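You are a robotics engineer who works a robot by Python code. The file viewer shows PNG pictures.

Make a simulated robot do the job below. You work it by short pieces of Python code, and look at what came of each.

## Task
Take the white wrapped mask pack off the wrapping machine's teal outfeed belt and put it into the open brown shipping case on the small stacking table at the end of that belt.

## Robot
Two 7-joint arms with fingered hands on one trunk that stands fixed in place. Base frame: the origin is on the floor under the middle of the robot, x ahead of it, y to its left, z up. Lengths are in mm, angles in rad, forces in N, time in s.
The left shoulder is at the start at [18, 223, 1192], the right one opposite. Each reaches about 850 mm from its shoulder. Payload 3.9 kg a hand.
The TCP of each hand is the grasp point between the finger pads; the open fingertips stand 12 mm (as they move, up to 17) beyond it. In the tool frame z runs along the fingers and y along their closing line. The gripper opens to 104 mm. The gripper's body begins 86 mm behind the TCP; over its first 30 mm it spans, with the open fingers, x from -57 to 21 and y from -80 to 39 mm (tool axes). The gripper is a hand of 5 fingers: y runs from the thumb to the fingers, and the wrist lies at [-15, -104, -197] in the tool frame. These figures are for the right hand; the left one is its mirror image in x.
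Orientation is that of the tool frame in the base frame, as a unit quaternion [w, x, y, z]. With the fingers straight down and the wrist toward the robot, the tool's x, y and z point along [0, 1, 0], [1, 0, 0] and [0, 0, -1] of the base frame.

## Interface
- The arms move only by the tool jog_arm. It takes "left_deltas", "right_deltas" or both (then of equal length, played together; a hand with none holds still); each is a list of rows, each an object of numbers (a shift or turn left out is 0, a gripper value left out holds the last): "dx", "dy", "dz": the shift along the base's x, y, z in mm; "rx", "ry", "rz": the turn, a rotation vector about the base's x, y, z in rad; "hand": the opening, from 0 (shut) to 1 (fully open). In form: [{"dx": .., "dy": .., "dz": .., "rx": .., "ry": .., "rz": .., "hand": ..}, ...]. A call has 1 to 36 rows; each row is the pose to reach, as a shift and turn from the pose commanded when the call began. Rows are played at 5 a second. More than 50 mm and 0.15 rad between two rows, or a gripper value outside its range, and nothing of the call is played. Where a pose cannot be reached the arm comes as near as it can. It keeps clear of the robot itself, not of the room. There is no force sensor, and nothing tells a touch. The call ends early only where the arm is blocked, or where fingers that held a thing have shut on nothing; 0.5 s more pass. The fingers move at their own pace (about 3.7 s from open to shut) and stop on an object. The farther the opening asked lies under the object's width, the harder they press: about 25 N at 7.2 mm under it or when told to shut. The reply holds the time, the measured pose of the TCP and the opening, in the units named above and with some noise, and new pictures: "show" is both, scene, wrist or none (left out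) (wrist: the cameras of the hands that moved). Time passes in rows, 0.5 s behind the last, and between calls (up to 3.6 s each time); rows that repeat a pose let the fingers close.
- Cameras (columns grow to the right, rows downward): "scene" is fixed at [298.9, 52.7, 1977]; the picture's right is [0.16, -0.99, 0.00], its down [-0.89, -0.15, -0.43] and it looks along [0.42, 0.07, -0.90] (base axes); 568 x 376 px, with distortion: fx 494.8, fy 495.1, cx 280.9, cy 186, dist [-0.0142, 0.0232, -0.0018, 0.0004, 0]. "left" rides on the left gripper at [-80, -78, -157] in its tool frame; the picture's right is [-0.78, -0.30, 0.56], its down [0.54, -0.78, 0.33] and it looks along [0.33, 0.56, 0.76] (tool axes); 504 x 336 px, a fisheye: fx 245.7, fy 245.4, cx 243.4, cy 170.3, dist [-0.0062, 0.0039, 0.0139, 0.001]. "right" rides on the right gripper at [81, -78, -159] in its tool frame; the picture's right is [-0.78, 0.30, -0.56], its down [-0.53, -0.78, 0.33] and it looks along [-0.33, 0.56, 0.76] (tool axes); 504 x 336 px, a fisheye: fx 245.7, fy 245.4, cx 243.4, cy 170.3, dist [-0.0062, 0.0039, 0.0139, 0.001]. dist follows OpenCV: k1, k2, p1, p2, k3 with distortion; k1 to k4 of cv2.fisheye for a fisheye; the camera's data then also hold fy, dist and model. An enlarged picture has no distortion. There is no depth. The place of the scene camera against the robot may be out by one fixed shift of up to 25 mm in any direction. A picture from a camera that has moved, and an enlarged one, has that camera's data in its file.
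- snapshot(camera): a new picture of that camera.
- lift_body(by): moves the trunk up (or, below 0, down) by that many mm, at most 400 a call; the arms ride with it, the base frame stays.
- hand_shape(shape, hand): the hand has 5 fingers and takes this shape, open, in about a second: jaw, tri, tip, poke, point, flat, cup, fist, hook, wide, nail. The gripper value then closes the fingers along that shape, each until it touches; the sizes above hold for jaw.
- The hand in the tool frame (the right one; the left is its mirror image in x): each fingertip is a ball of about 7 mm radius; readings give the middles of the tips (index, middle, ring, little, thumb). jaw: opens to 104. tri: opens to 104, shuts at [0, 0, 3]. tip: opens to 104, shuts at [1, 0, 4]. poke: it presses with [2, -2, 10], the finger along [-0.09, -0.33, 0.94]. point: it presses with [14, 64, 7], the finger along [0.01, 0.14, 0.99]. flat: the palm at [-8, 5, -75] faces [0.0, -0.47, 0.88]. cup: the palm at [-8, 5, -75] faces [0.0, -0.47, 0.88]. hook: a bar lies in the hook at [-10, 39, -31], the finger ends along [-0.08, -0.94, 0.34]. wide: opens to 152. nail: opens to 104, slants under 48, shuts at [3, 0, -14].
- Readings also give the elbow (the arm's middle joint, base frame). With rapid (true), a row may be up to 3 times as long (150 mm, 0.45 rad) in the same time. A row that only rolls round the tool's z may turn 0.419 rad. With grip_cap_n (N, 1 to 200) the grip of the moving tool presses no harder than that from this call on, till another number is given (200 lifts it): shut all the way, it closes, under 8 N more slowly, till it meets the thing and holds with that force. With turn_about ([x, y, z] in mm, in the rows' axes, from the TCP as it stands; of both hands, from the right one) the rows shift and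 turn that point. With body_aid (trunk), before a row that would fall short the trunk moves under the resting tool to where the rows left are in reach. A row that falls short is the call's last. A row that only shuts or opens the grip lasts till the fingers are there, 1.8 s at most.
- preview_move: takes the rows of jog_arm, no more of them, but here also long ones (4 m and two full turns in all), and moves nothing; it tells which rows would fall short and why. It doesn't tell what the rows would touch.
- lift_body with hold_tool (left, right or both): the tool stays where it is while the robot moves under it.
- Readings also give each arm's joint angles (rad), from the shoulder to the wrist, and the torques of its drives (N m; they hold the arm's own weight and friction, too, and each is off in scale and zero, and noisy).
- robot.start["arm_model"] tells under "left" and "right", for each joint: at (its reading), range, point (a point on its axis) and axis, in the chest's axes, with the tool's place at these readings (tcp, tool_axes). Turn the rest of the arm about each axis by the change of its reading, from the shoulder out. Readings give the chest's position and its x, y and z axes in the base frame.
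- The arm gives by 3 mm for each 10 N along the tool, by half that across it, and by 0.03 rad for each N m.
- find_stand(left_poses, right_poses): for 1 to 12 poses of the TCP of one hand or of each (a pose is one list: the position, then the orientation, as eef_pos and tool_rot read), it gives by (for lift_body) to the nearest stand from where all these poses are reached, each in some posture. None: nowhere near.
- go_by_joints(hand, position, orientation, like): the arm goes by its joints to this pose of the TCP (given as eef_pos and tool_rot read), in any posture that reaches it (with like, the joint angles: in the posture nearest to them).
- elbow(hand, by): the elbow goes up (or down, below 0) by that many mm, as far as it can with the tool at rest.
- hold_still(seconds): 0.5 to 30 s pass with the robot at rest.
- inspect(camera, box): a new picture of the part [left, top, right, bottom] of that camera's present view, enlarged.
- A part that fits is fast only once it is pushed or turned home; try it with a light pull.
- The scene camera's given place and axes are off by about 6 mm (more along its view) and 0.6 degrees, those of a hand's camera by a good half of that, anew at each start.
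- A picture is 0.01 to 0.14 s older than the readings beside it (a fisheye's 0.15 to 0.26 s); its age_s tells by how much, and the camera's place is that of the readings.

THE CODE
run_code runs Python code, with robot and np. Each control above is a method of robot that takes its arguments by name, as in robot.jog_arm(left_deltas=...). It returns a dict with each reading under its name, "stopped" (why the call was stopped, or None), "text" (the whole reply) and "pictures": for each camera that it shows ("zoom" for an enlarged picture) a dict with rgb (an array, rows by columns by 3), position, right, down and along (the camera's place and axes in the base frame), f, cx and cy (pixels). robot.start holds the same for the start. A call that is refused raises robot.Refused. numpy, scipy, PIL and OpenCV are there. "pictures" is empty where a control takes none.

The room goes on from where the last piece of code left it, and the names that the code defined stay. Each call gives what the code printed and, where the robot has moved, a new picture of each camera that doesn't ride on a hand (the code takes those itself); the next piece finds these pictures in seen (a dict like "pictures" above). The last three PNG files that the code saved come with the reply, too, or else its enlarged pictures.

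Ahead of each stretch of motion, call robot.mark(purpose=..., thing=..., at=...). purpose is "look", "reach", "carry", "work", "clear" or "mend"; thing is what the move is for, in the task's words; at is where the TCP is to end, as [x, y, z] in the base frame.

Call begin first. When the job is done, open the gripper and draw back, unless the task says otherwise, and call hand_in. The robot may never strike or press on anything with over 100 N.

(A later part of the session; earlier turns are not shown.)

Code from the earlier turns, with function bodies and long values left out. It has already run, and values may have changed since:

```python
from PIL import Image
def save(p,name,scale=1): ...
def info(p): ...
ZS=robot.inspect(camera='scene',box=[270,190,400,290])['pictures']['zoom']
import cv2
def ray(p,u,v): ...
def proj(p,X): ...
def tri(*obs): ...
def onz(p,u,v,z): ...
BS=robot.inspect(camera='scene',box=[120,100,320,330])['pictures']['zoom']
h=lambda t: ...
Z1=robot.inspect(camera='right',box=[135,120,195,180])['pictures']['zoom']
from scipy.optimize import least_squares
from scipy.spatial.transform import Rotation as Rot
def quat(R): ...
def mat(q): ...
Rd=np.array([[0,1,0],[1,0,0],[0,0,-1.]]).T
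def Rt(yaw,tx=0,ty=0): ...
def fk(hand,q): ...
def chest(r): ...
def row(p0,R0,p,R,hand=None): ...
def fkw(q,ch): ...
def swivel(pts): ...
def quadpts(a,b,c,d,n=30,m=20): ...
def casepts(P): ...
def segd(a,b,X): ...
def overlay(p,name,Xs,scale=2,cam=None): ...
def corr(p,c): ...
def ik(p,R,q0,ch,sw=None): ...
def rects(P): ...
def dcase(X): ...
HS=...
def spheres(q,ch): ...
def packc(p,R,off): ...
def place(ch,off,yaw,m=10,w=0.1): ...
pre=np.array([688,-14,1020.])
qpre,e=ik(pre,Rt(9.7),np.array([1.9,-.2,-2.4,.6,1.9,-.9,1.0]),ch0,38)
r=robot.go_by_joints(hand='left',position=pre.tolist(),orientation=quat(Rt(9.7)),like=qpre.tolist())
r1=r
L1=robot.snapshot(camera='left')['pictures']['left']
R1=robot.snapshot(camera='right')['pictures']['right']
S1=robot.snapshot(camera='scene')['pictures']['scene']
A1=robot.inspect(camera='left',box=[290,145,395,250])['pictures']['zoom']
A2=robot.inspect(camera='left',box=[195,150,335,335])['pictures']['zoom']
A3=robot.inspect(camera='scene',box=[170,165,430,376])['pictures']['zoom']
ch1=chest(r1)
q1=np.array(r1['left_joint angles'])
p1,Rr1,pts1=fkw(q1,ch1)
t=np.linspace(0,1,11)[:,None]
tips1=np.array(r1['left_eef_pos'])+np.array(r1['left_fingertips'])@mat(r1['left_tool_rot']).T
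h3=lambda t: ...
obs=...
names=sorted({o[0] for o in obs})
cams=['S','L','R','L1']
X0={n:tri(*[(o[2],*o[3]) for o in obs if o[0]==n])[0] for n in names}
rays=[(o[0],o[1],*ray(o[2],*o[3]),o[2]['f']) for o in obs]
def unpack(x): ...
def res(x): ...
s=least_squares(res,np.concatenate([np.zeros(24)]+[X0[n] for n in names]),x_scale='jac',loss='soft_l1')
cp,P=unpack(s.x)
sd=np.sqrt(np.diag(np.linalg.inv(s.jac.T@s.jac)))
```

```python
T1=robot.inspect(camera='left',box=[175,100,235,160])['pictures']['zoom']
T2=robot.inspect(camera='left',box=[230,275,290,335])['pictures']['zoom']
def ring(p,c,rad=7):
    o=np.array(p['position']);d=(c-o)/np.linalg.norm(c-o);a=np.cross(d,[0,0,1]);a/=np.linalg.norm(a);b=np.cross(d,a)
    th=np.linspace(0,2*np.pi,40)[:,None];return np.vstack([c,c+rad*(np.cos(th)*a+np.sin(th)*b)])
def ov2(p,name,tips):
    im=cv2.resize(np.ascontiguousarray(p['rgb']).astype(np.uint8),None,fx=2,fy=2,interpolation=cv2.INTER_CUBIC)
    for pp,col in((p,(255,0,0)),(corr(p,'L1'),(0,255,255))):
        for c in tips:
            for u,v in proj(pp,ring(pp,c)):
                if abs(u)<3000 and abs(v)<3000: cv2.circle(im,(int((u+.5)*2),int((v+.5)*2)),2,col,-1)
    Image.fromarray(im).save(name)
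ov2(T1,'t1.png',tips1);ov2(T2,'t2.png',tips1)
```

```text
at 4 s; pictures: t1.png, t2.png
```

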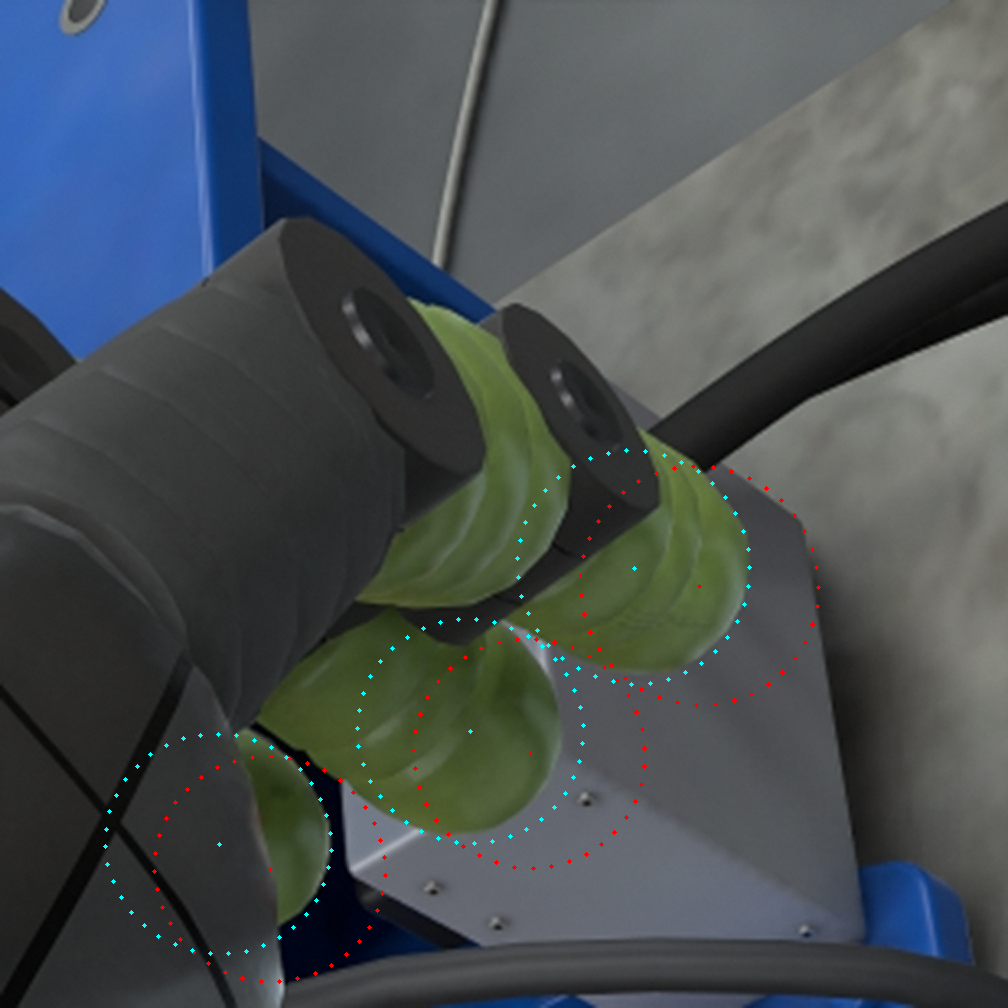

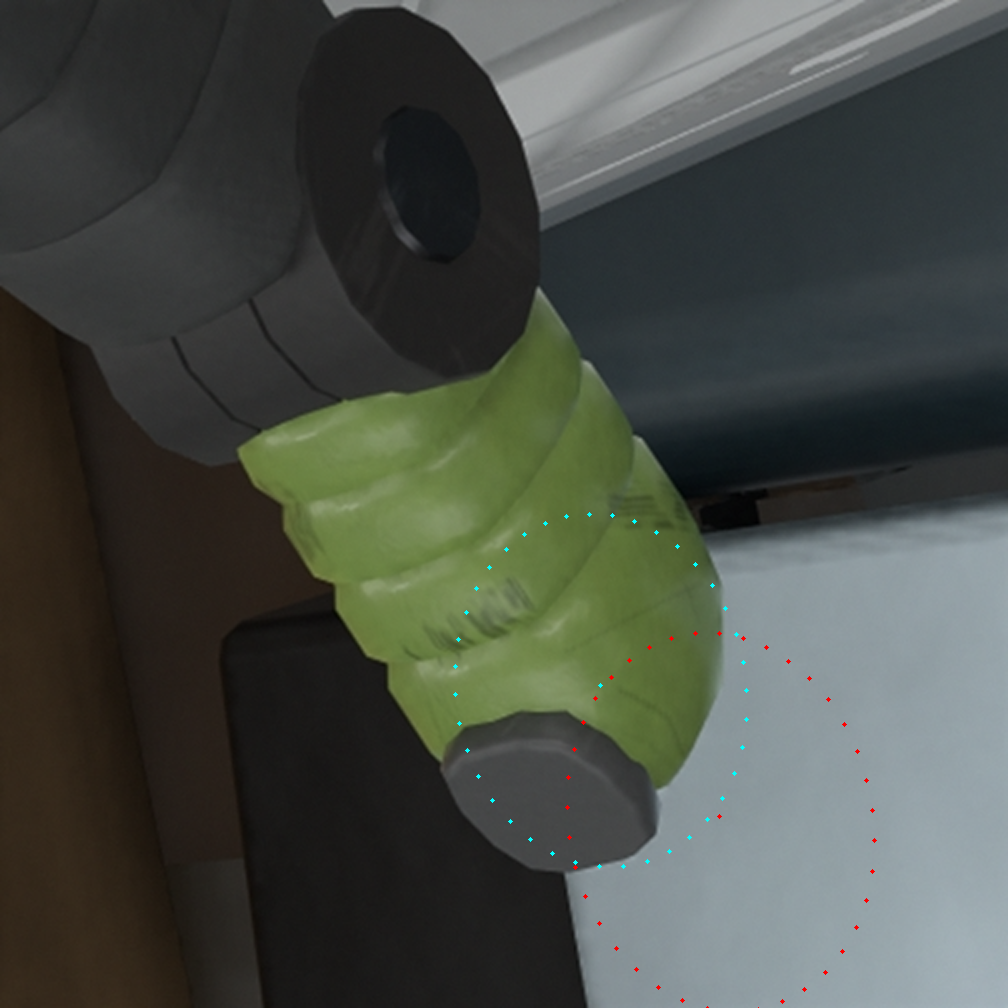

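```python
tipobs=[(tips1[0],*ray(T1,*h((632,556)))),(tips1[1],*ray(T1,*h((452,722)))),(tips1[2],*ray(T1,*h((217,840)))),(tips1[4],*ray(T2,*h((575,672))))]
def res2(x):
    r=list(res(x));c=x[18:24];RM=Rot.from_rotvec(c[3:]).as_matrix()
    for X,o,d in tipobs:r+=list(np.cross(X-o-c[:3],RM@d)/0.9)
    return np.array(r)
s=least_squares(res2,s.x,x_scale='jac',loss='soft_l1');cp,P=unpack(s.x)
sd=np.sqrt(np.diag(np.linalg.inv(s.jac.T@s.jac)))
for c in cams:print(c,np.round(cp[c],4).tolist())
for i,n in enumerate(names):print(n,np.round(P[n],1),np.round(sd[24+3*i:27+3*i],1))
RC=rects(P);cc=np.mean([P['rim'+k] for k in('FL','FR','NL','NR')],0)
def spheres(q,ch):
    p,R,pts=fkw(q,ch);t=np.linspace(0.1,1,14)[:,None];u=np.linspace(0.2,1,5)[:,None]
    X=np.vstack([p+HS[:,:3]@R.T,pts[5]*(1-t)+pts[4]*t,pts[4]*(1-u)+pts[3]*u]);r=np.concatenate([HS[:,3],42+0*t[:,0],[42,42,44,50,62]]);return X,r,p,R,pts
pc=np.mean([P['p'+k] for k in('FL','FR','NL','NR')],0);d=P['pFL']-P['pFR']+P['pNL']-P['pNR'];pyaw=np.degrees(np.arctan2(-d[0],d[1]));print(pc,pyaw)
for off in(10,15,20):
 for z in(960,912):
  q=q1;o=[]
  for sw in(90,70,55,45,35):
    q,e=ik(np.array([*(pc-off*Rt(pyaw)[:,0])[:2],z]),Rt(pyaw),q,ch1,sw);X,r,p,R,pts=spheres(q,ch1)
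    o.append((sw,round((dcase(X)-r[:,None]).min()),round(pts[3][2])))
  print(off,z,np.round(q,2),o)
```

```text
S [-5.711, 10.7718, 3.6175, -0.0044, -0.0051, -0.0005]
L [-4.5523, -6.3977, 1.3662, 0.0021, 0.0019, 0.0034]
R [-0.352, 1.0339, -4.3224, -0.0029, 0.0039, 0.0029]
L1 [-5.3685, -6.6074, 1.0645, 0.0014, 0.002, 0.0031]
botNR [503.8 126.7 861. ] [ 2.9  2.  11.7]
flapFL [ 788.8  350.2 1174.5] [2.  1.9 1.8]
flapFR [ 807.6  158.4 1174.5] [1.6 1.5 1.6]
flapNL [ 439.7  318.3 1155.6] [1.7 2.2 4.6]
flapNR [ 457.9  124.6 1155.6] [1.6 1.6 4.6]
floorFL [763.2 342.1 887.6] [4.8 3.1 8.8]
gF [772.6  55.8 901.7] [1.4 1.2 2.1]
gN [594.9  55.2 903.7] [1.4 1.3 3.2]
m1 [689.1  80.7 918.5] [1.1 1.3 1.8]
m3 [651.3  74.4 918.6] [1.1 1.3 1.9]
m4 [715.2 -74.9 918.5] [1.1 1.  1.9]
m6 [678.5 -81.2 918.4] [1.  1.  1.9]
pFL [716.4 108.1 910.8] [1.5 1.4 2.5]
pFR [751.7 -91.3 910.7] [1.4 1.  2.5]
pNL [614.7  90.5 910.7] [1.3 1.4 2.5]
pNR [ 649.9 -109.   910.4] [1.  1.  2.4]
rimFL [ 759.2  347.4 1089.4] [2.4 2.  2.6]
rimFR [ 778.7  153.8 1090.2] [1.7 1.5 2.3]
rimNL [ 475.7  317.8 1089.3] [1.5 1.9 2.7]
rimNR [ 492.9  125.8 1089. ] [1.5 1.9 2.7]
wrist [ 584.7  -15.8 1219.5] [1.7 1.4 2.3]
[ 6.83182124e+02 -4.21764094e-01  9.10651388e+02] 10.021068049048605
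10 960 [ 1.81 -0.21 -2.47  0.67  1.88 -0.84  1.1 ] [(90, -18, 1174), (70, -2, 1203), (55, 14, 1222), (45, 24, 1233), (35, 34, 1243)]
10 912 [ 1.71 -0.23 -2.51  0.61  1.85 -0.79  1.13] [(90, -10, 1149), (70, -14, 1174), (55, -6, 1192), (45, 3, 1202), (35, 12, 1210)]
15 960 [ 1.79 -0.22 -2.47  0.63  1.9  -0.85  1.09] [(90, -14, 1174), (70, 1, 1201), (55, 16, 1219), (45, 26, 1230), (35, 36, 1239)]
15 912 [ 1.69 -0.25 -2.51  0.57  1.87 -0.8   1.11] [(90, -5, 1149), (70, -9, 1173), (55, -2, 1188), (45, 6, 1198), (35, 16, 1205)]
20 960 [ 1.78 -0.24 -2.48  0.6   1.91 -0.86  1.07] [(90, -10, 1174), (70, 4, 1199), (55, 19, 1216), (45, 28, 1226), (35, 37, 1234)]
20 912 [ 1.68 -0.27 -2.51  0.53  1.89 -0.81  1.09] [(90, 0, 1149), (70, -3, 1170), (55, 4, 1185), (45, 11, 1193), (35, 19, 1200)]
at 4 s; pictures: none, as the robot has not moved
```

```python
G=pc-18*Rt(pyaw)[:,0];G[2]=912;print(G)
robot.mark(purpose='reach',thing='white wrapped mask pack',at=np.round(G).tolist())
def state(r,show=True):
    global cur,qc,chc,pcur,Rcur
    cur=r;qc=np.array(r['left_joint angles']);chc=chest(r);pcur=np.array(r['left_eef_pos']);Rcur=mat(r['left_tool_rot'])
    X,rr,p,R,pts=spheres(qc,chc);D=(dcase(X)-rr[:,None]).min(1)
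    print('stopped',r['stopped'],'t',r.get('t'),'tcp',pcur,'eul',np.round(Rot.from_matrix(Rd.T@Rcur).as_euler('ZXY',degrees=True)*[-1,1,1],1),'open',r['left_opening'])
    print(' q',qc,'sw',round(swivel(pts)),'elbow',r['left_elbow'],'clear',round(D.min()),D.argmin(),'chest',chc[0],r['trunk travel left (down, up)'])
    print(' tips',r['left_fingertips'],'tq',r['left_joint torques'])
r=robot.elbow(hand='left',by=70);state(r);print(r['text'][:200])
```

```text
[686.31430917 -18.14715312 912.        ]
stopped None t 6.0 tcp [ 688.6  -15.1 1020.5] eul [ 9.8  0.2 -0.1] open 152.1
 q [ 1.763 -0.124 -1.939  0.621  1.443 -1.098  1.026] sw 66 elbow [339.7, 164.8, 1237.4] clear 43 27 chest [-1.9600e+01 -1.0000e+00  1.1921e+03] [-307.0, 85.0]
 tips [[-5.7, 82.0, -15.4], [10.7, 82.9, -12.5], [28.4, 84.4, -17.0], [45.0, 75.8, -35.9], [-1.1, -83.8, -14.9]] tq [20.27, 0.88, 1.74, -1.69, -0.71, 0.46, -0.07]
t: 6.0
left_eef_pos: [688.6, -15.1, 1020.5]
left_tool_rot: [0.0, 0.644, 0.765, -0.002]
left_opening: 152.1
left_shape: wide
left_fingertips: [[-5.7, 82.0, -15.4], [10.7, 82.9, -12.5], [28.4, 84.4, -17
at 6 s; pictures: scene
```

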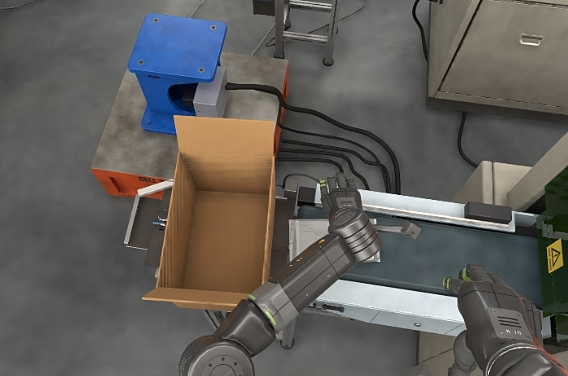

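```python
print(r['text']);print([k for k in r])
print([m for m in dir(robot) if not m.startswith('_')])
print(robot.elbow.__doc__)
```

```text
t: 6.0
left_eef_pos: [688.6, -15.1, 1020.5]
left_tool_rot: [0.0, 0.644, 0.765, -0.002]
left_opening: 152.1
left_shape: wide
left_fingertips: [[-5.7, 82.0, -15.4], [10.7, 82.9, -12.5], [28.4, 84.4, -17.0], [45.0, 75.8, -35.9], [-1.1, -83.8, -14.9]]
left_joint angles: [1.763, -0.124, -1.939, 0.621, 1.443, -1.098, 1.026]
left_joint torques: [20.27, 0.88, 1.74, -1.69, -0.71, 0.46, -0.07]
left_elbow: [339.7, 164.8, 1237.4]
right_eef_pos: [418.9, -126.8, 1382.3]
right_tool_rot: [-0.001, 0.707, 0.707, 0.0]
right_opening: 103.6
right_shape: jaw
right_fingertips: [[5.9, 57.5, 3.4], [-11.1, 59.0, 4.9], [-28.2, 58.9, 0.1], [-43.1, 57.3, -19.2], [-0.2, -58.7, 2.1]]
right_joint angles: [2.335, 0.508, -1.279, 1.468, -1.524, 1.913, -2.161]
right_joint torques: [12.56, -1.45, 3.98, -2.57, -0.68, -0.58, 0.01]
right_elbow: [232.3, -364.2, 1396.4]
trunk travel left (down, up): [-307.0, 85.0]
chest position: [-19.6, -1.0, 1192.1]
chest axes: [[0.9996, 0.0, -0.0293], [0.0, 1.0, 0.001], [0.0293, -0.001, 0.9996]]
['stopped', 'text', 't', 'left_eef_pos', 'left_tool_rot', 'left_opening', 'left_shape', 'left_fingertips', 'left_joint angles', 'left_joint torques', 'left_elbow', 'right_eef_pos', 'right_tool_rot', 'right_opening', 'right_shape', 'right_fingertips', 'right_joint angles', 'right_joint torques', 'right_elbow', 'trunk travel left (down, up)', 'chest position', 'chest axes', 'pictures']
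['Refused', 'start']
None
at 6 s; pictures: none, as the robot has not moved
```

```python
try:
    r=robot.elbow(hand='left',by=35);state(r)
except robot.Refused as e: print('refused',e)
```

```text
stopped None t 7.4 tcp [ 689.1  -15.1 1020.6] eul [ 9.8  0.1 -0.1] open 152.1
 q [ 1.874 -0.199 -2.367  0.618  1.89  -0.949  1.007] sw 39 elbow [327.9, 144.1, 1263.1] clear 67 26 chest [ -19.9   -1.2 1192.4] [-307.0, 85.0]
 tips [[-5.7, 82.0, -15.4], [10.7, 82.9, -12.5], [28.4, 84.4, -17.0], [45.0, 75.8, -35.9], [-1.1, -83.8, -14.9]] tq [19.77, 1.34, 0.44, -4.82, -0.76, 0.55, -0.1]
at 7 s; pictures: scene
```

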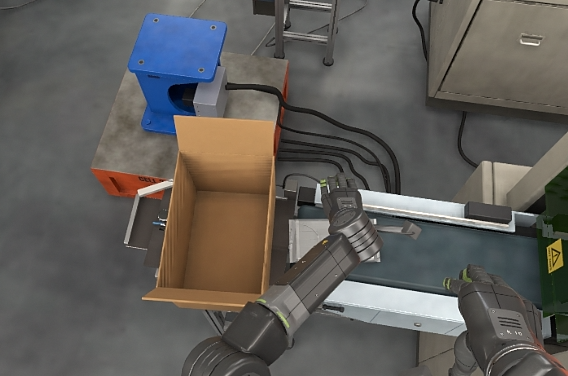

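```python
def seg(p0,R0,p1,R1,n,h0=None,h1=None,ease=True):
    rv=Rot.from_matrix(R1@R0.T).as_rotvec();o=[]
    for i in range(1,n+1):
        t=i/n;u=(3*t*t-2*t**3) if ease else t
        o.append((p0+(p1-p0)*u,Rot.from_rotvec(rv*u).as_matrix()@R0,None if h0 is None else h0+(h1-h0)*t))
    return o
pcmd=np.array([688.6,-14.7,1020.4]);Rcmd=Rt(9.7)
def play(path,**kw):
    global pcmd,Rcmd
    r=robot.jog_arm(left_deltas=[row(pcmd,Rcmd,*w) for w in path],**kw);state(r)
    if r['stopped'] is None: pcmd,Rcmd=np.array(path[-1][0]),path[-1][1]
    else: print(r['text'])
    return r
Rg=Rt(pyaw)
r=play(seg(pcmd,Rcmd,G+[0,0,68],Rg,4,1,0.85))
q,e=ik(G,Rg,qc,chc);X,rr,p,R,pts=spheres(q,chc);print('predicted',np.round(q,2),swivel(pts),(dcase(X)-rr[:,None]).min())
F1=robot.inspect(camera='right',box=[0,70,110,190])['pictures']['zoom'];F2=robot.inspect(camera='scene',box=[200,250,340,376])['pictures']['zoom']
L2=robot.snapshot(camera='left')['pictures']['left']
overlay(F1,'f1.png',[([P['flapNR'],P['rimNR'],P['flapNL']],(255,0,0))],cam='R');overlay(F2,'f2.png',[([P['flapNR'],P['rimNR']],(255,0,0))],cam='S')
tipsG=G+np.array(r['left_fingertips'])@Rg.T
overlay(L2,'l2.png',[([P['p'+k] for k in('FL','FR','NL','NR')],(255,0,0)),(tipsG,(0,255,255))],cam='L1')
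```

```text
stopped None t 8.7 tcp [685.2 -17.8 980.4] eul [10.  -0.   0.2] open 136.0
 q [ 1.798 -0.176 -2.274  0.651  1.71  -0.941  1.093] sw 46 elbow [333.6, 150.4, 1240.1] clear 39 27 chest [ -20.7   -1.5 1191.4] [-307.0, 85.0]
 tips [[-6.4, 70.8, -5.9], [10.8, 72.0, -3.9], [27.4, 71.5, -8.1], [42.8, 68.8, -26.8], [0.2, -73.8, -7.4]] tq [19.78, 0.36, 1.89, -3.66, -0.6, 0.37, -0.1]
predicted [ 1.65 -0.22 -2.32  0.54  1.67 -0.86  1.1 ] 47.099738702728025 7.875333656882354
at 9 s; pictures: scene, f1.png, f2.png, l2.png
```

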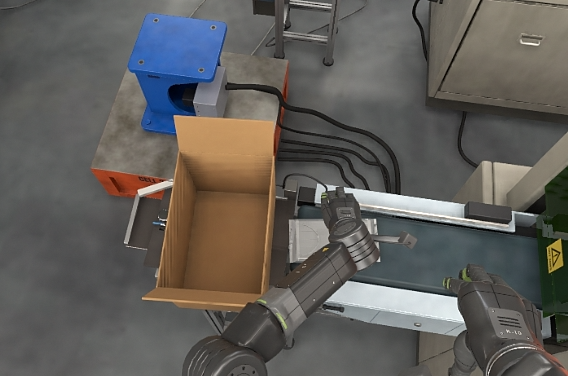

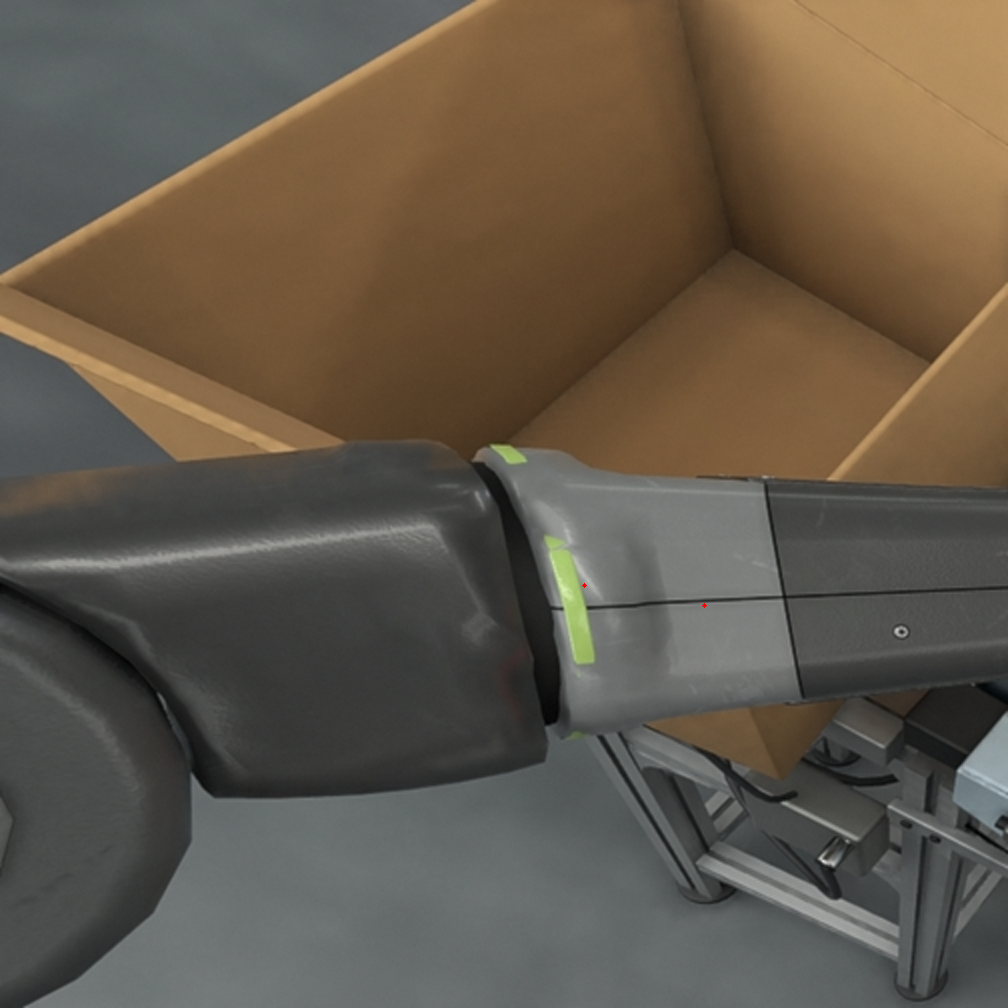

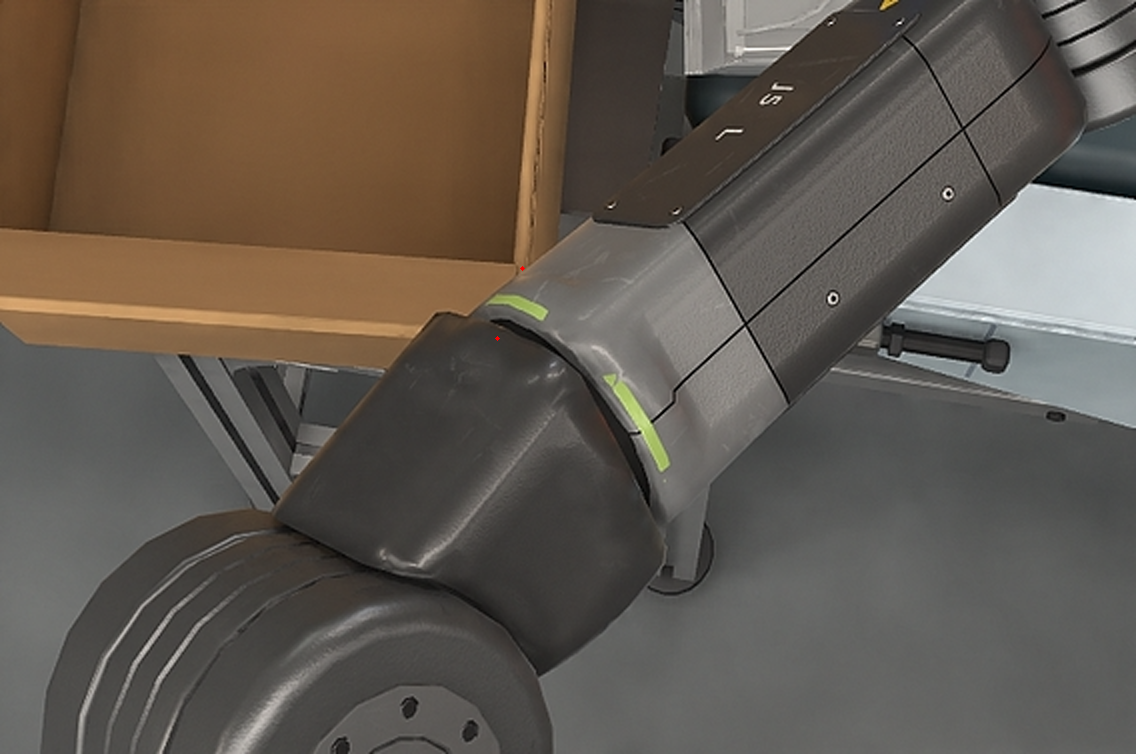

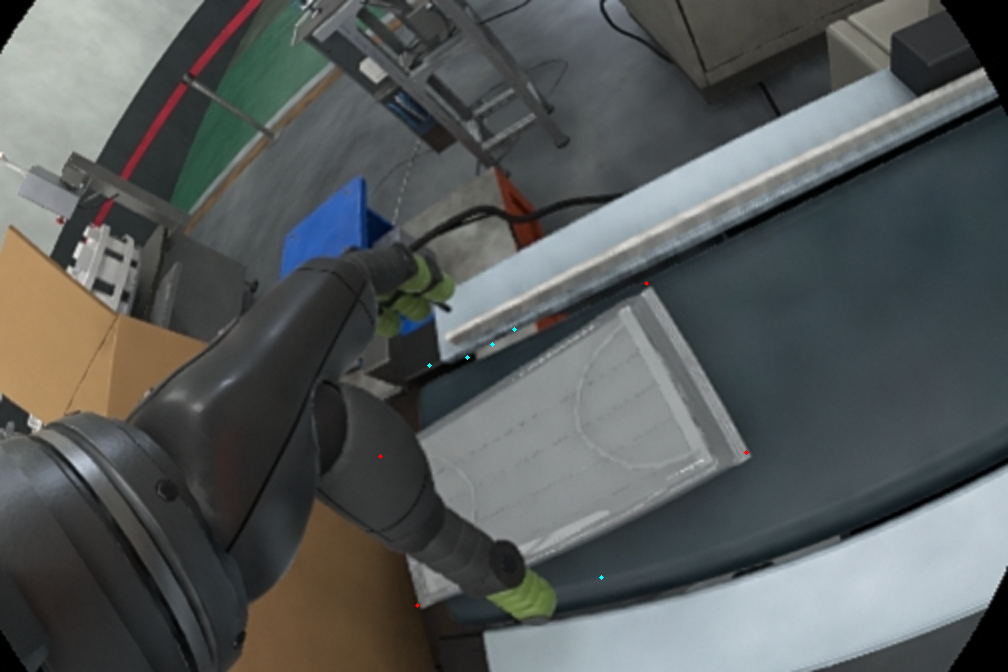

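```python
def lframe(q,ch):
    p,R,pts,ax=fk('left',q);pts=ch[0]+pts@ch[1].T;ax=ax@ch[1].T
    z=pts[5]-pts[4];z/=np.linalg.norm(z);x=pts[3]-pts[4];x-=z*(x@z);x/=np.linalg.norm(x);return pts[4],np.array([x,np.cross(z,x),z]).T
def sil(p,cam,uv,q,ch):
    o,d=ray(corr(p,cam),*uv);O,M=lframe(q,ch);o=M.T@(o-O);d=M.T@d
    t=-(o[:2]@d[:2])/(d[:2]@d[:2]);X=o+t*d;return dict(z=round(X[2]),r=round(np.hypot(*X[:2]),1),ang=round(np.degrees(np.arctan2(X[1],X[0]))))
for uv in((430,441),(200,460),(500,446),(600,472),(767,480),(545,760),(400,785),(215,796),(580,738),(800,700)):print('F1',uv,sil(F1,'R',h(uv),qc,chc))
for uv in((435,314),(276,520),(488,300),(595,220),(645,585),(540,673),(668,525),(790,405)):print('F2',uv,sil(F2,'S',h(uv),qc,chc))
for uv in((540,720),(388,903),(560,708),(672,628),(690,920),(560,1018),(700,897),(828,797)):print('A3',uv,sil(A3,'S',h3(uv),q1,ch1))
for off in(18,24,28,32):
    q=qc;o=[]
    for sw in(40,46,52,58,64):
        q,e=ik(np.array([*(pc-off*Rg[:,0])[:2],913]),Rg,q,chc,sw);O,M=lframe(q,chc);X=M.T@(P['flapNR']-O)
        o.append((sw,round(X[2]),round(np.hypot(*X[:2])),round(np.degrees(np.arctan2(X[1],X[0])))))
    g=np.array([*(pc-off*Rg[:,0])[:2],913])
    print(off,round(q[3],2),round(e,1),o,robot.preview_move(left_deltas=[row(pcmd,Rcmd,g,Rg)])['text'].split('\n')[0])
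```

```text
F1 (430, 441) {'z': -2, 'r': np.float64(35.6), 'ang': 173}
F1 (200, 460) {'z': -33, 'r': np.float64(29.8), 'ang': 172}
F1 (500, 446) {'z': 9, 'r': np.float64(35.3), 'ang': 173}
F1 (600, 472) {'z': 24, 'r': np.float64(30.4), 'ang': 172}
F1 (767, 480) {'z': 57, 'r': np.float64(30.0), 'ang': 172}
F1 (545, 760) {'z': 2, 'r': np.float64(37.3), 'ang': -20}
F1 (400, 785) {'z': -20, 'r': np.float64(38.7), 'ang': -20}
F1 (215, 796) {'z': -44, 'r': np.float64(36.0), 'ang': -19}
F1 (580, 738) {'z': 9, 'r': np.float64(33.1), 'ang': -19}
F1 (800, 700) {'z': 54, 'r': np.float64(29.8), 'ang': -18}
F2 (435, 314) {'z': -4, 'r': np.float64(42.6), 'ang': 150}
F2 (276, 520) {'z': -67, 'r': np.float64(28.7), 'ang': 149}
F2 (488, 300) {'z': 9, 'r': np.float64(36.9), 'ang': 150}
F2 (595, 220) {'z': 46, 'r': np.float64(35.3), 'ang': 150}
F2 (645, 585) {'z': -6, 'r': np.float64(40.8), 'ang': -36}
F2 (540, 673) {'z': -40, 'r': np.float64(39.2), 'ang': -36}
F2 (668, 525) {'z': 9, 'r': np.float64(34.0), 'ang': -36}
F2 (790, 405) {'z': 55, 'r': np.float64(32.5), 'ang': -36}
A3 (540, 720) {'z': -1, 'r': np.float64(36.3), 'ang': -170}
A3 (388, 903) {'z': -65, 'r': np.float64(23.2), 'ang': -171}
A3 (560, 708) {'z': 6, 'r': np.float64(35.3), 'ang': -170}
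A3 (672, 628) {'z': 45, 'r': np.float64(33.0), 'ang': -170}
A3 (690, 920) {'z': -1, 'r': np.float64(34.0), 'ang': 5}
A3 (560, 1018) {'z': -46, 'r': np.float64(31.5), 'ang': 5}
A3 (700, 897) {'z': 5, 'r': np.float64(30.9), 'ang': 5}
A3 (828, 797) {'z': 51, 'r': np.float64(32.6), 'ang': 5}
18 0.54 0.0 [(40, 17, 55, 112), (46, 16, 50, 121), (52, 15, 46, 130), (58, 14, 42, 141), (64, 13, 39, 154)] every row is in reach
24 0.49 0.0 [(40, 14, 61, 117), (46, 12, 56, 125), (52, 11, 52, 134), (58, 10, 49, 144), (64, 10, 46, 155)] every row is in reach
28 0.44 0.0 [(40, 11, 65, 120), (46, 10, 61, 128), (52, 9, 57, 137), (58, 8, 54, 146), (64, 8, 52, 157)] every row is in reach
32 0.39 0.0 [(40, 9, 69, 123), (46, 8, 66, 131), (52, 7, 63, 139), (58, 6, 60, 148), (64, 6, 59, 158)] every row is in reach
at 9 s; pictures: scene
```

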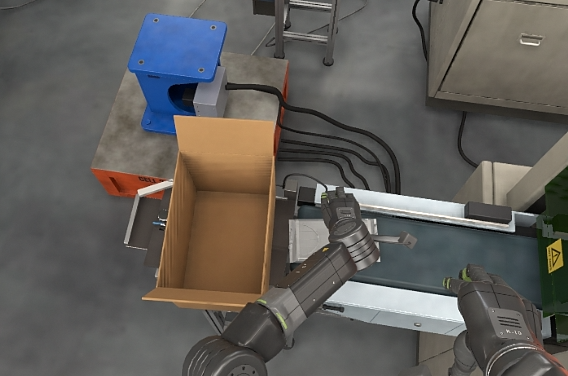

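```python
OFF=27;G=pc-OFF*Rg[:,0];G[2]=913.3
robot.mark(purpose='reach',thing='white wrapped mask pack',at=np.round(G).tolist())
path=[]
for u,w in((.2,.4),(.5,.85),(.75,1),(.92,1),(1,1)):
    p=pcmd+(G-pcmd)*np.array([w,w,u]);path.append((p,Rg,0.79))
r=play(path)
L3=robot.inspect(camera='left',box=[150,70,410,330])['pictures']['zoom']
F3=robot.inspect(camera='right',box=[90,100,210,200])['pictures']['zoom']
overlay(L3,'l3.png',[([P['p'+k] for k in('FL','FR','NL','NR')]+[P['m4'],P['m6']],(255,0,0)),(pcur+np.array(r['left_fingertips'])@Rcur.T,(0,255,255))],cam='L1')
save(F3,'f3.png',2)
```

```text
stopped None t 10.5 tcp [687.6 -25.7 913.4] eul [10.   0.1 -0.1] open 122.3
 q [ 1.573 -0.208 -2.035  0.489  1.396 -0.951  1.075] sw 65 elbow [334.8, 139.6, 1176.4] clear 5 28 chest [-1.9000e+01 -7.0000e-01  1.1927e+03] [-307.0, 85.0]
 tips [[-6.0, 66.2, -2.4], [11.1, 67.1, -0.8], [27.6, 67.5, -4.1], [42.9, 65.3, -24.4], [0.3, -69.7, -3.7]] tq [20.38, 0.6, 0.65, -1.7, -0.69, 0.5, -0.04]
at 11 s; pictures: scene, l3.png, f3.png
```

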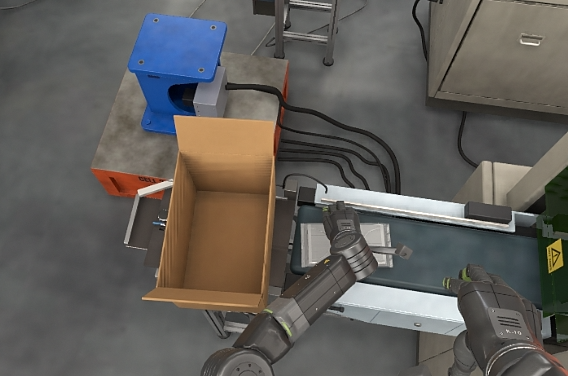

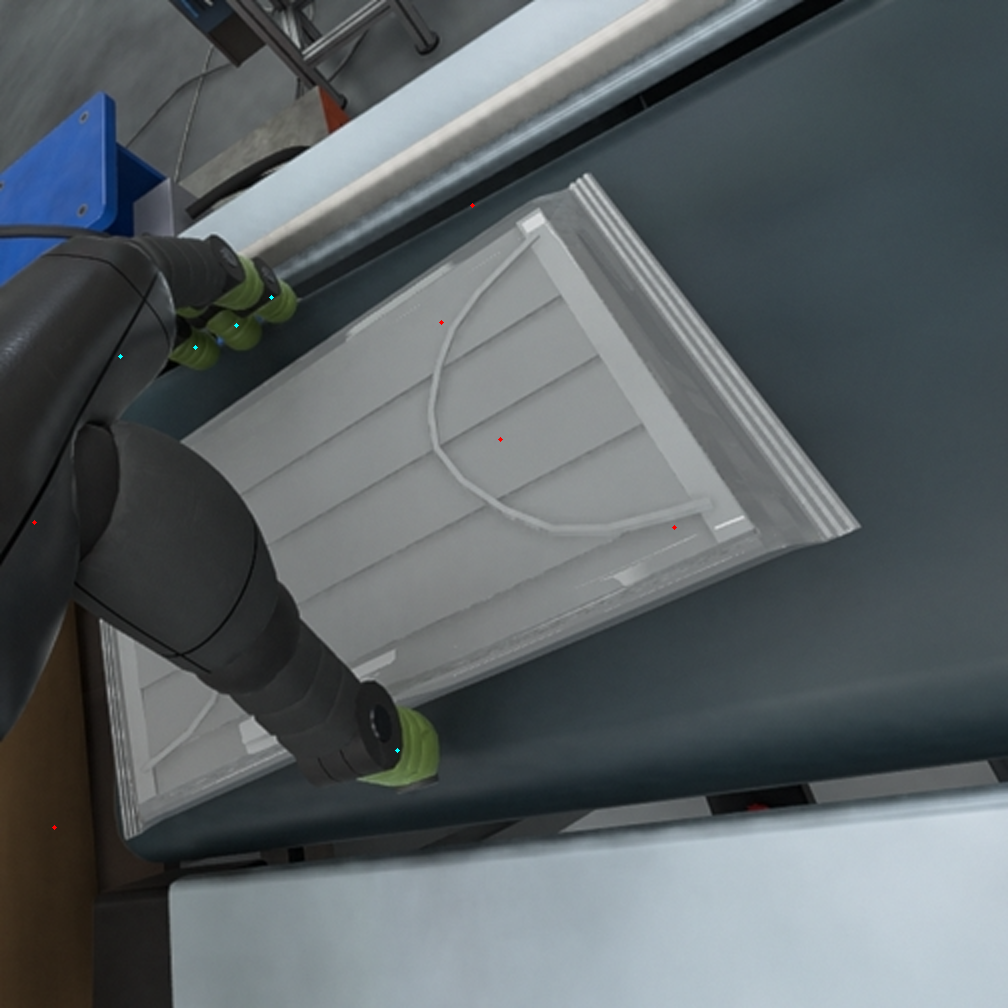

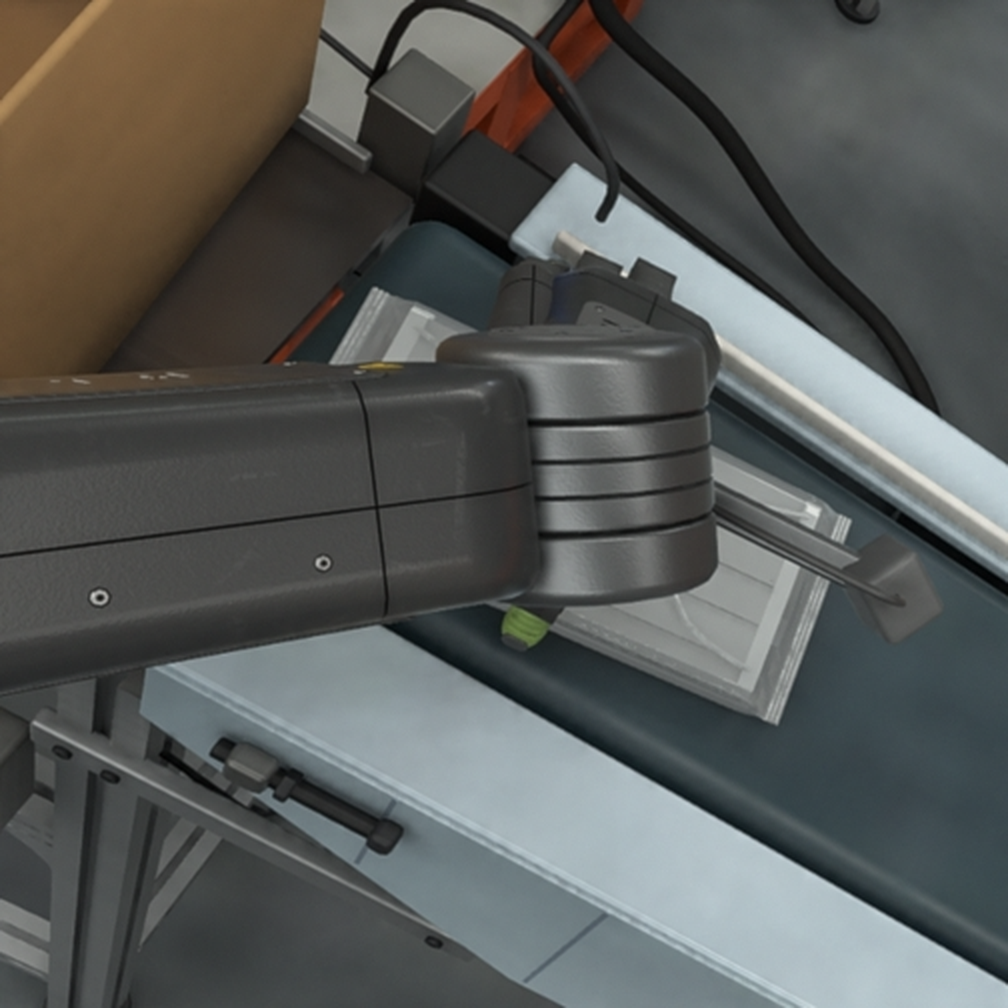

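```python
Lc=corr(L3,'L1')
print('before',[onz(Lc,*h(uv),z) for uv,z in(((589,173),910.7),((861,526),910.7),((126,838),910.7),((561,294),918.5),((643,423),918.5))])
a=robot.inspect(camera='left',box=[150,70,410,330]);L4=a['pictures']['zoom'];print(a['text'][:100])
S4=robot.inspect(camera='scene',box=[270,190,400,290])['pictures']['zoom']
B4=robot.inspect(camera='scene',box=[120,100,320,330])['pictures']['zoom']
def shift(A,B,box):
    x0,y0,x1,y1=box;g=lambda p:cv2.cvtColor(np.ascontiguousarray(p['rgb']).astype(np.uint8),cv2.COLOR_RGB2GRAY)
    m=cv2.matchTemplate(g(B),g(A)[y0:y1,x0:x1],cv2.TM_CCOEFF_NORMED);_,v,_,l=cv2.minMaxLoc(m);return l[0]-x0,l[1]-y0,round(v,2)
print('pack shift px',shift(L3,L4,(390,230,445,285)),'case',shift(BS,B4,(195,15,235,95)),shift(BS,B4,(355,20,390,100)),shift(BS,B4,(185,290,260,345)))
save(L4,'l4.png',2);save(S4,'s4.png',2)
```

```text
before [array([ 742.3, -123. ,  910.7]), array([ 641.1, -139.2,  910.7]), array([609.2,  58.7, 910.7]), array([ 707.8, -106.1,  918.5]), array([ 670.7, -112. ,  918.5])]
1.41 times; it has an f, cx and cy of its own
pack shift px (0, 0, 1.0) case (0, 0, 1.0) (0, 0, 1.0) (0, 0, 0.99)
at 11 s; pictures: l4.png, s4.png
```

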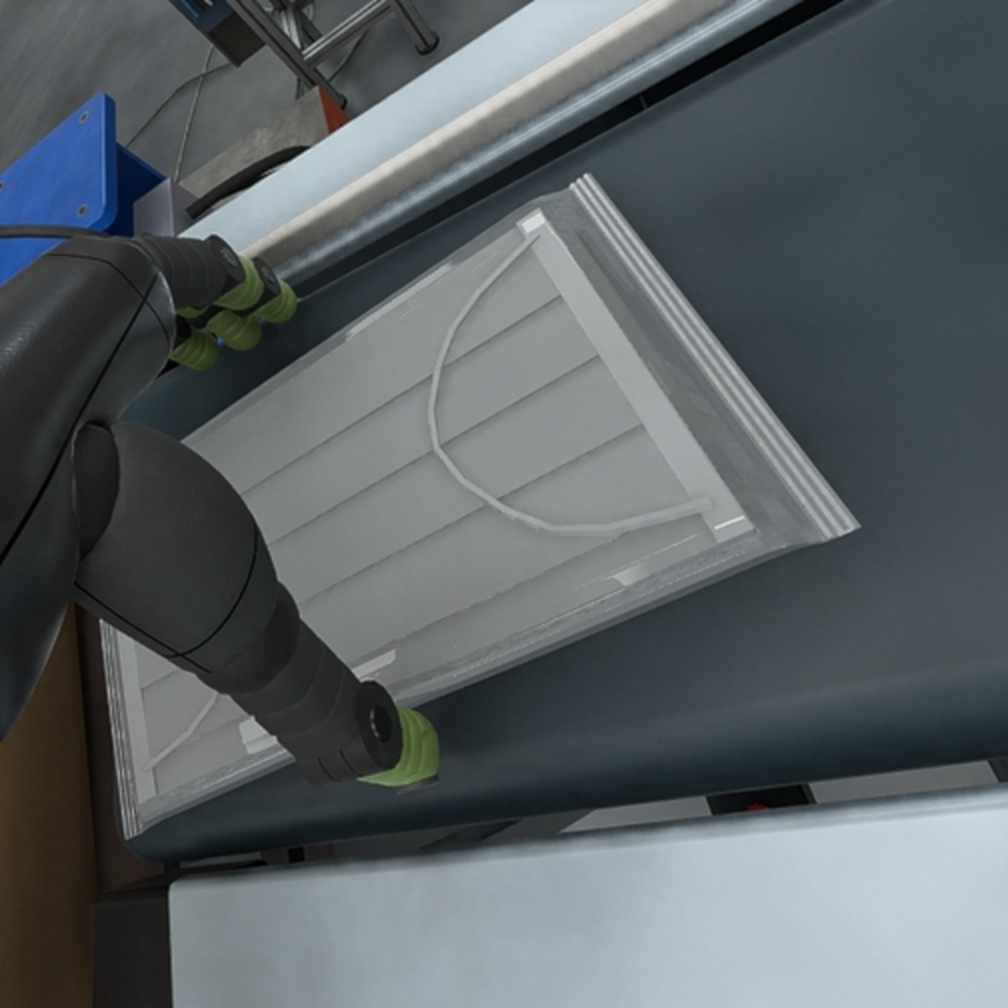

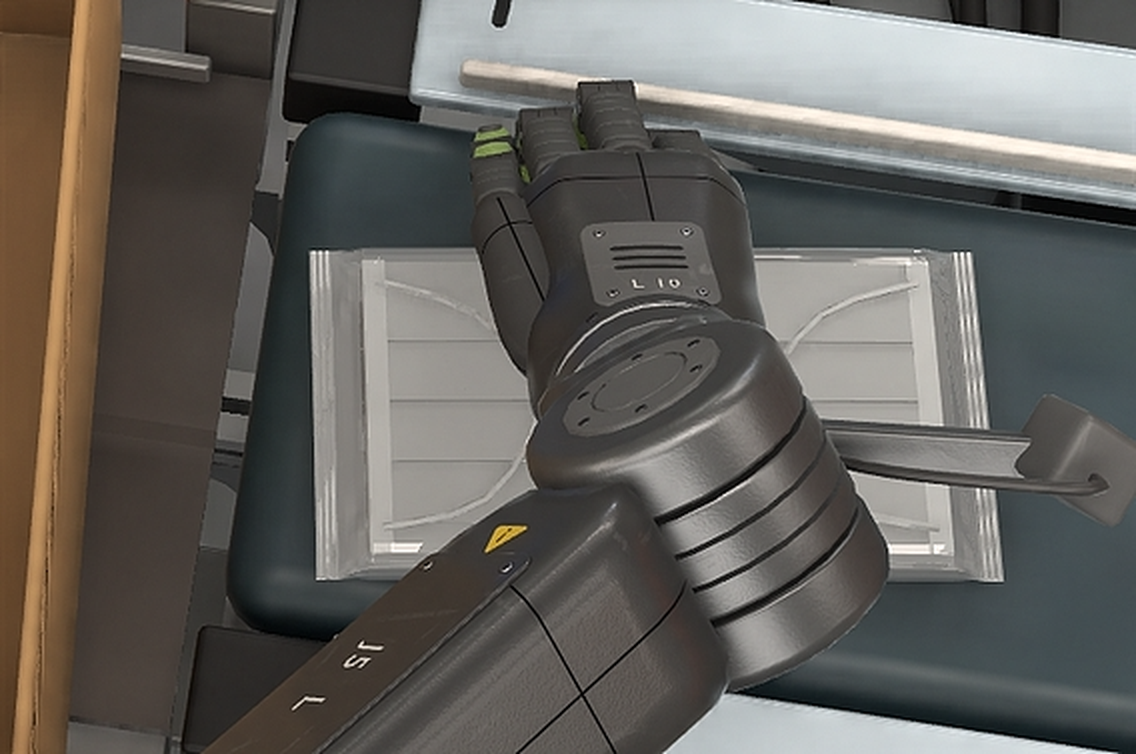

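```python
Sc=corr(S4,'S')
K=np.array([onz(Sc,*h(uv),910.7) for uv in((309,249),(972,252),(1004,582),(316,579))]);print(K)
print(tri((Sc,*h((972,252))),(Lc,*h((589,173))),(corr(F3,'R'),*h((852,520)))),tri((Sc,*h((1004,582))),(Lc,*h((861,526))),(corr(F3,'R'),*h((777,725)))),tri((Sc,*h((316,579))),(Lc,*h((126,838)))))
pc2=K.mean(0);d=K[0]-K[1]+K[3]-K[2];pyaw2=np.degrees(np.arctan2(-d[0],d[1]));print(pc2,pyaw2,(pc2-pcur)@Rcur)
for off in(8,12,16):
    q=qc;o=[]
    for sw in(65,75,90):
        q,e=ik(np.array([*(pc2-off*Rt(pyaw2)[:,0])[:2],913]),Rt(pyaw2),q,chc,sw);O,M=lframe(q,chc);X=M.T@(P['flapNR']-O)
        o.append((sw,round(X[2]),round(np.hypot(*X[:2]))))
    print(off,round(q[3],2),o)
```

```text
[[ 711.7   80.4  910.7]
 [ 744.2 -121.4  910.7]
 [ 641.1 -137.9  910.7]
 [ 608.7   63.2  910.7]]
(array([ 746.9, -123. ,  905.1]), [0.7, 0.3, 0.9]) (array([ 641.5, -138.8,  909.3]), [0.6, 0.6, 0.2]) (array([609.3,  63.1, 907. ]), [0.4, 0.4])
[676.425 -28.925 910.7  ] 9.150721918935451 [ -1.2364263  -11.56061826   2.71930237]
8 0.57 [(65, 7, 48), (75, 6, 45), (90, 7, 48)]
12 0.54 [(65, 5, 53), (75, 4, 50), (90, 4, 53)]
16 0.5 [(65, 2, 58), (75, 2, 56), (90, 2, 57)]
at 11 s; pictures: none, as the robot has not moved
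```

```python
pc2=np.array([676.2,-30.2,910]);Rg=Rt(9.2);G=pc2-14*Rg[:,0];G[2]=912.3
robot.mark(purpose='reach',thing='white wrapped mask pack',at=np.round(G).tolist())
path=[(pcmd+(G-pcmd)*np.array(w),Rg,hh) for w,hh in(([.6,.3,0],.79),([1,.8,.5],.79),([1,1,1],.74),([1,1,1],.58))]
print(robot.preview_move(left_deltas=[row(pcmd,Rcmd,*w) for w in path])['text'].split('\n')[0])
r=play(path,grip_cap_n=15)
L5=robot.inspect(camera='left',box=[150,70,410,330])['pictures']['zoom']
F5=robot.inspect(camera='right',box=[110,110,220,200])['pictures']['zoom']
overlay(L5,'l5.png',[(pcur+np.array(r['left_fingertips'])@Rcur.T,(0,255,255))],cam='L1');save(F5,'f5.png',2)
```

```text
every row is in reach
stopped None t 12.8 tcp [679.  -43.8 912.8] eul [9.3 0.1 0.1] open 91.8
 q [ 1.55  -0.222 -1.939  0.504  1.285 -0.991  1.098] sw 71 elbow [332.7, 134.6, 1168.9] clear 16 29 chest [ -20.7   -1.8 1193.3] [-307.0, 85.0]
 tips [[-5.0, 44.2, 5.9], [11.1, 48.7, 4.1], [26.8, 50.6, 0.0], [42.9, 50.3, -16.7], [-0.7, -38.6, 6.6]] tq [18.08, -0.71, 1.01, -2.02, -0.65, 0.34, -0.15]
at 14 s; pictures: scene, l5.png, f5.png
```

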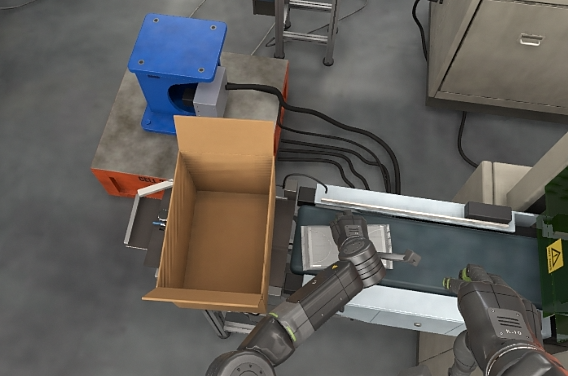

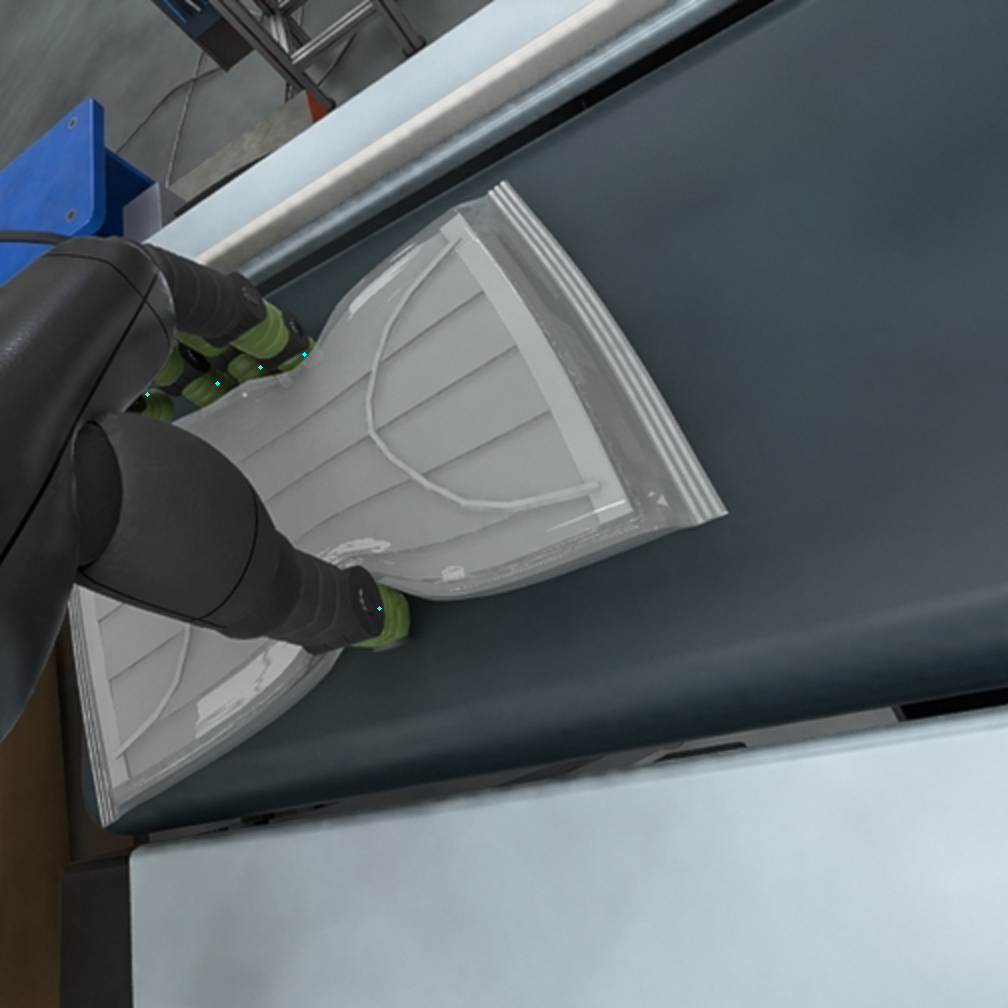

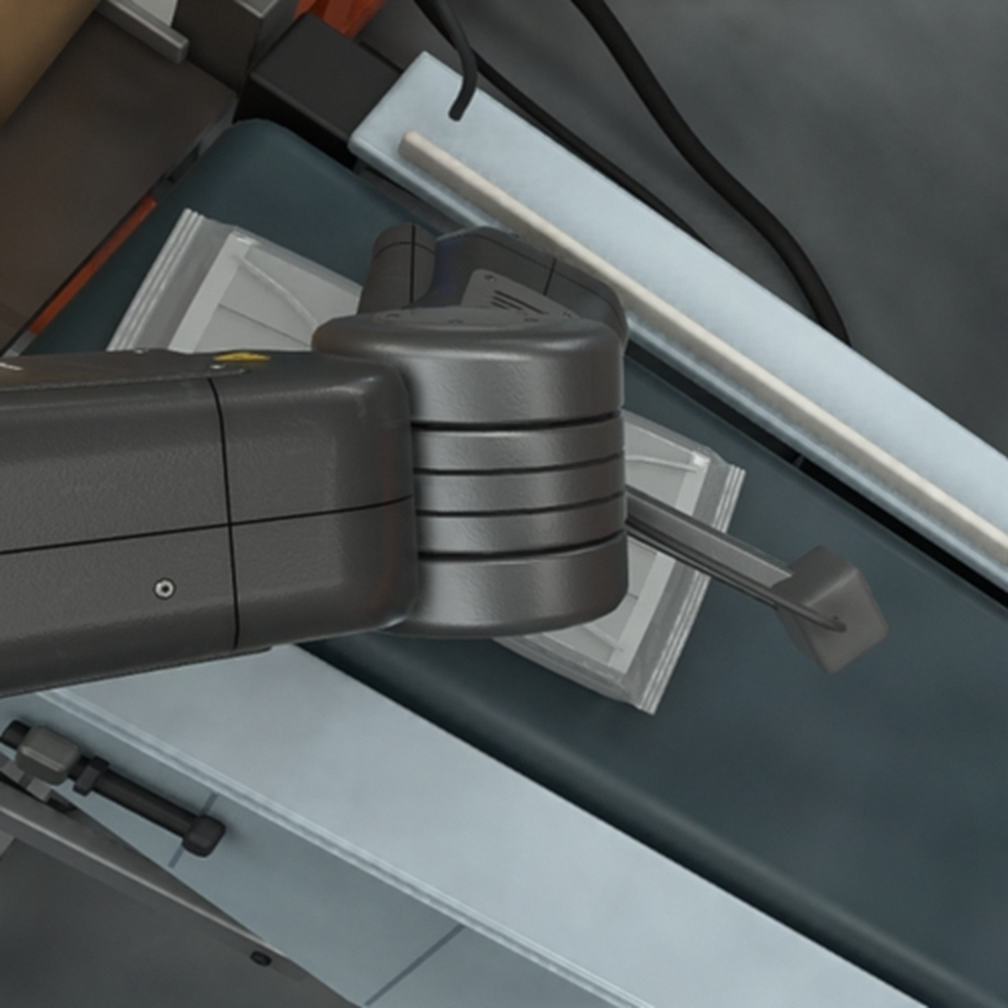

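```python
robot.mark(purpose='carry',thing='white wrapped mask pack',at=[625,238,912])
r=robot.lift_body(by=85);state(r);print(r['chest axes'],r['right_eef_pos'])
L6=robot.inspect(camera='left',box=[150,70,410,330])['pictures']['zoom']
F6=robot.inspect(camera='right',box=[110,110,230,220])['pictures']['zoom']
S6=robot.inspect(camera='scene',box=[280,170,430,290])['pictures']['zoom']
overlay(L6,'l6.png',[(pcur+np.array(r['left_fingertips'])@Rcur.T,(0,255,255))],cam='L1');save(F6,'f6.png',2);save(S6,'s6.png',2)
```

```text
stopped None t 15.6 tcp [679.  -43.9 995.3] eul [9.4 0.1 0.2] open 88.5
 q [ 1.333 -0.291 -1.066  0.361  0.473 -1.101  0.887] sw 124 elbow [311.5, 113.0, 1213.9] clear 47 28 chest [ -26.8   -2.9 1275.6] [-391.0, 0.0]
 tips [[-6.0, 51.2, 4.2], [11.1, 51.0, 3.6], [27.9, 52.1, 0.0], [42.7, 51.5, -16.0], [0.1, -51.2, 3.1]] tq [20.04, -1.21, 0.14, 4.75, -0.57, 0.48, 0.0]
[[1.0, 0.0, -0.0026], [0.0, 1.0, 0.0016], [0.0026, -0.0016, 1.0]] [419.4, -127.7, 1467.2]
at 16 s; pictures: scene, l6.png, f6.png, s6.png
```

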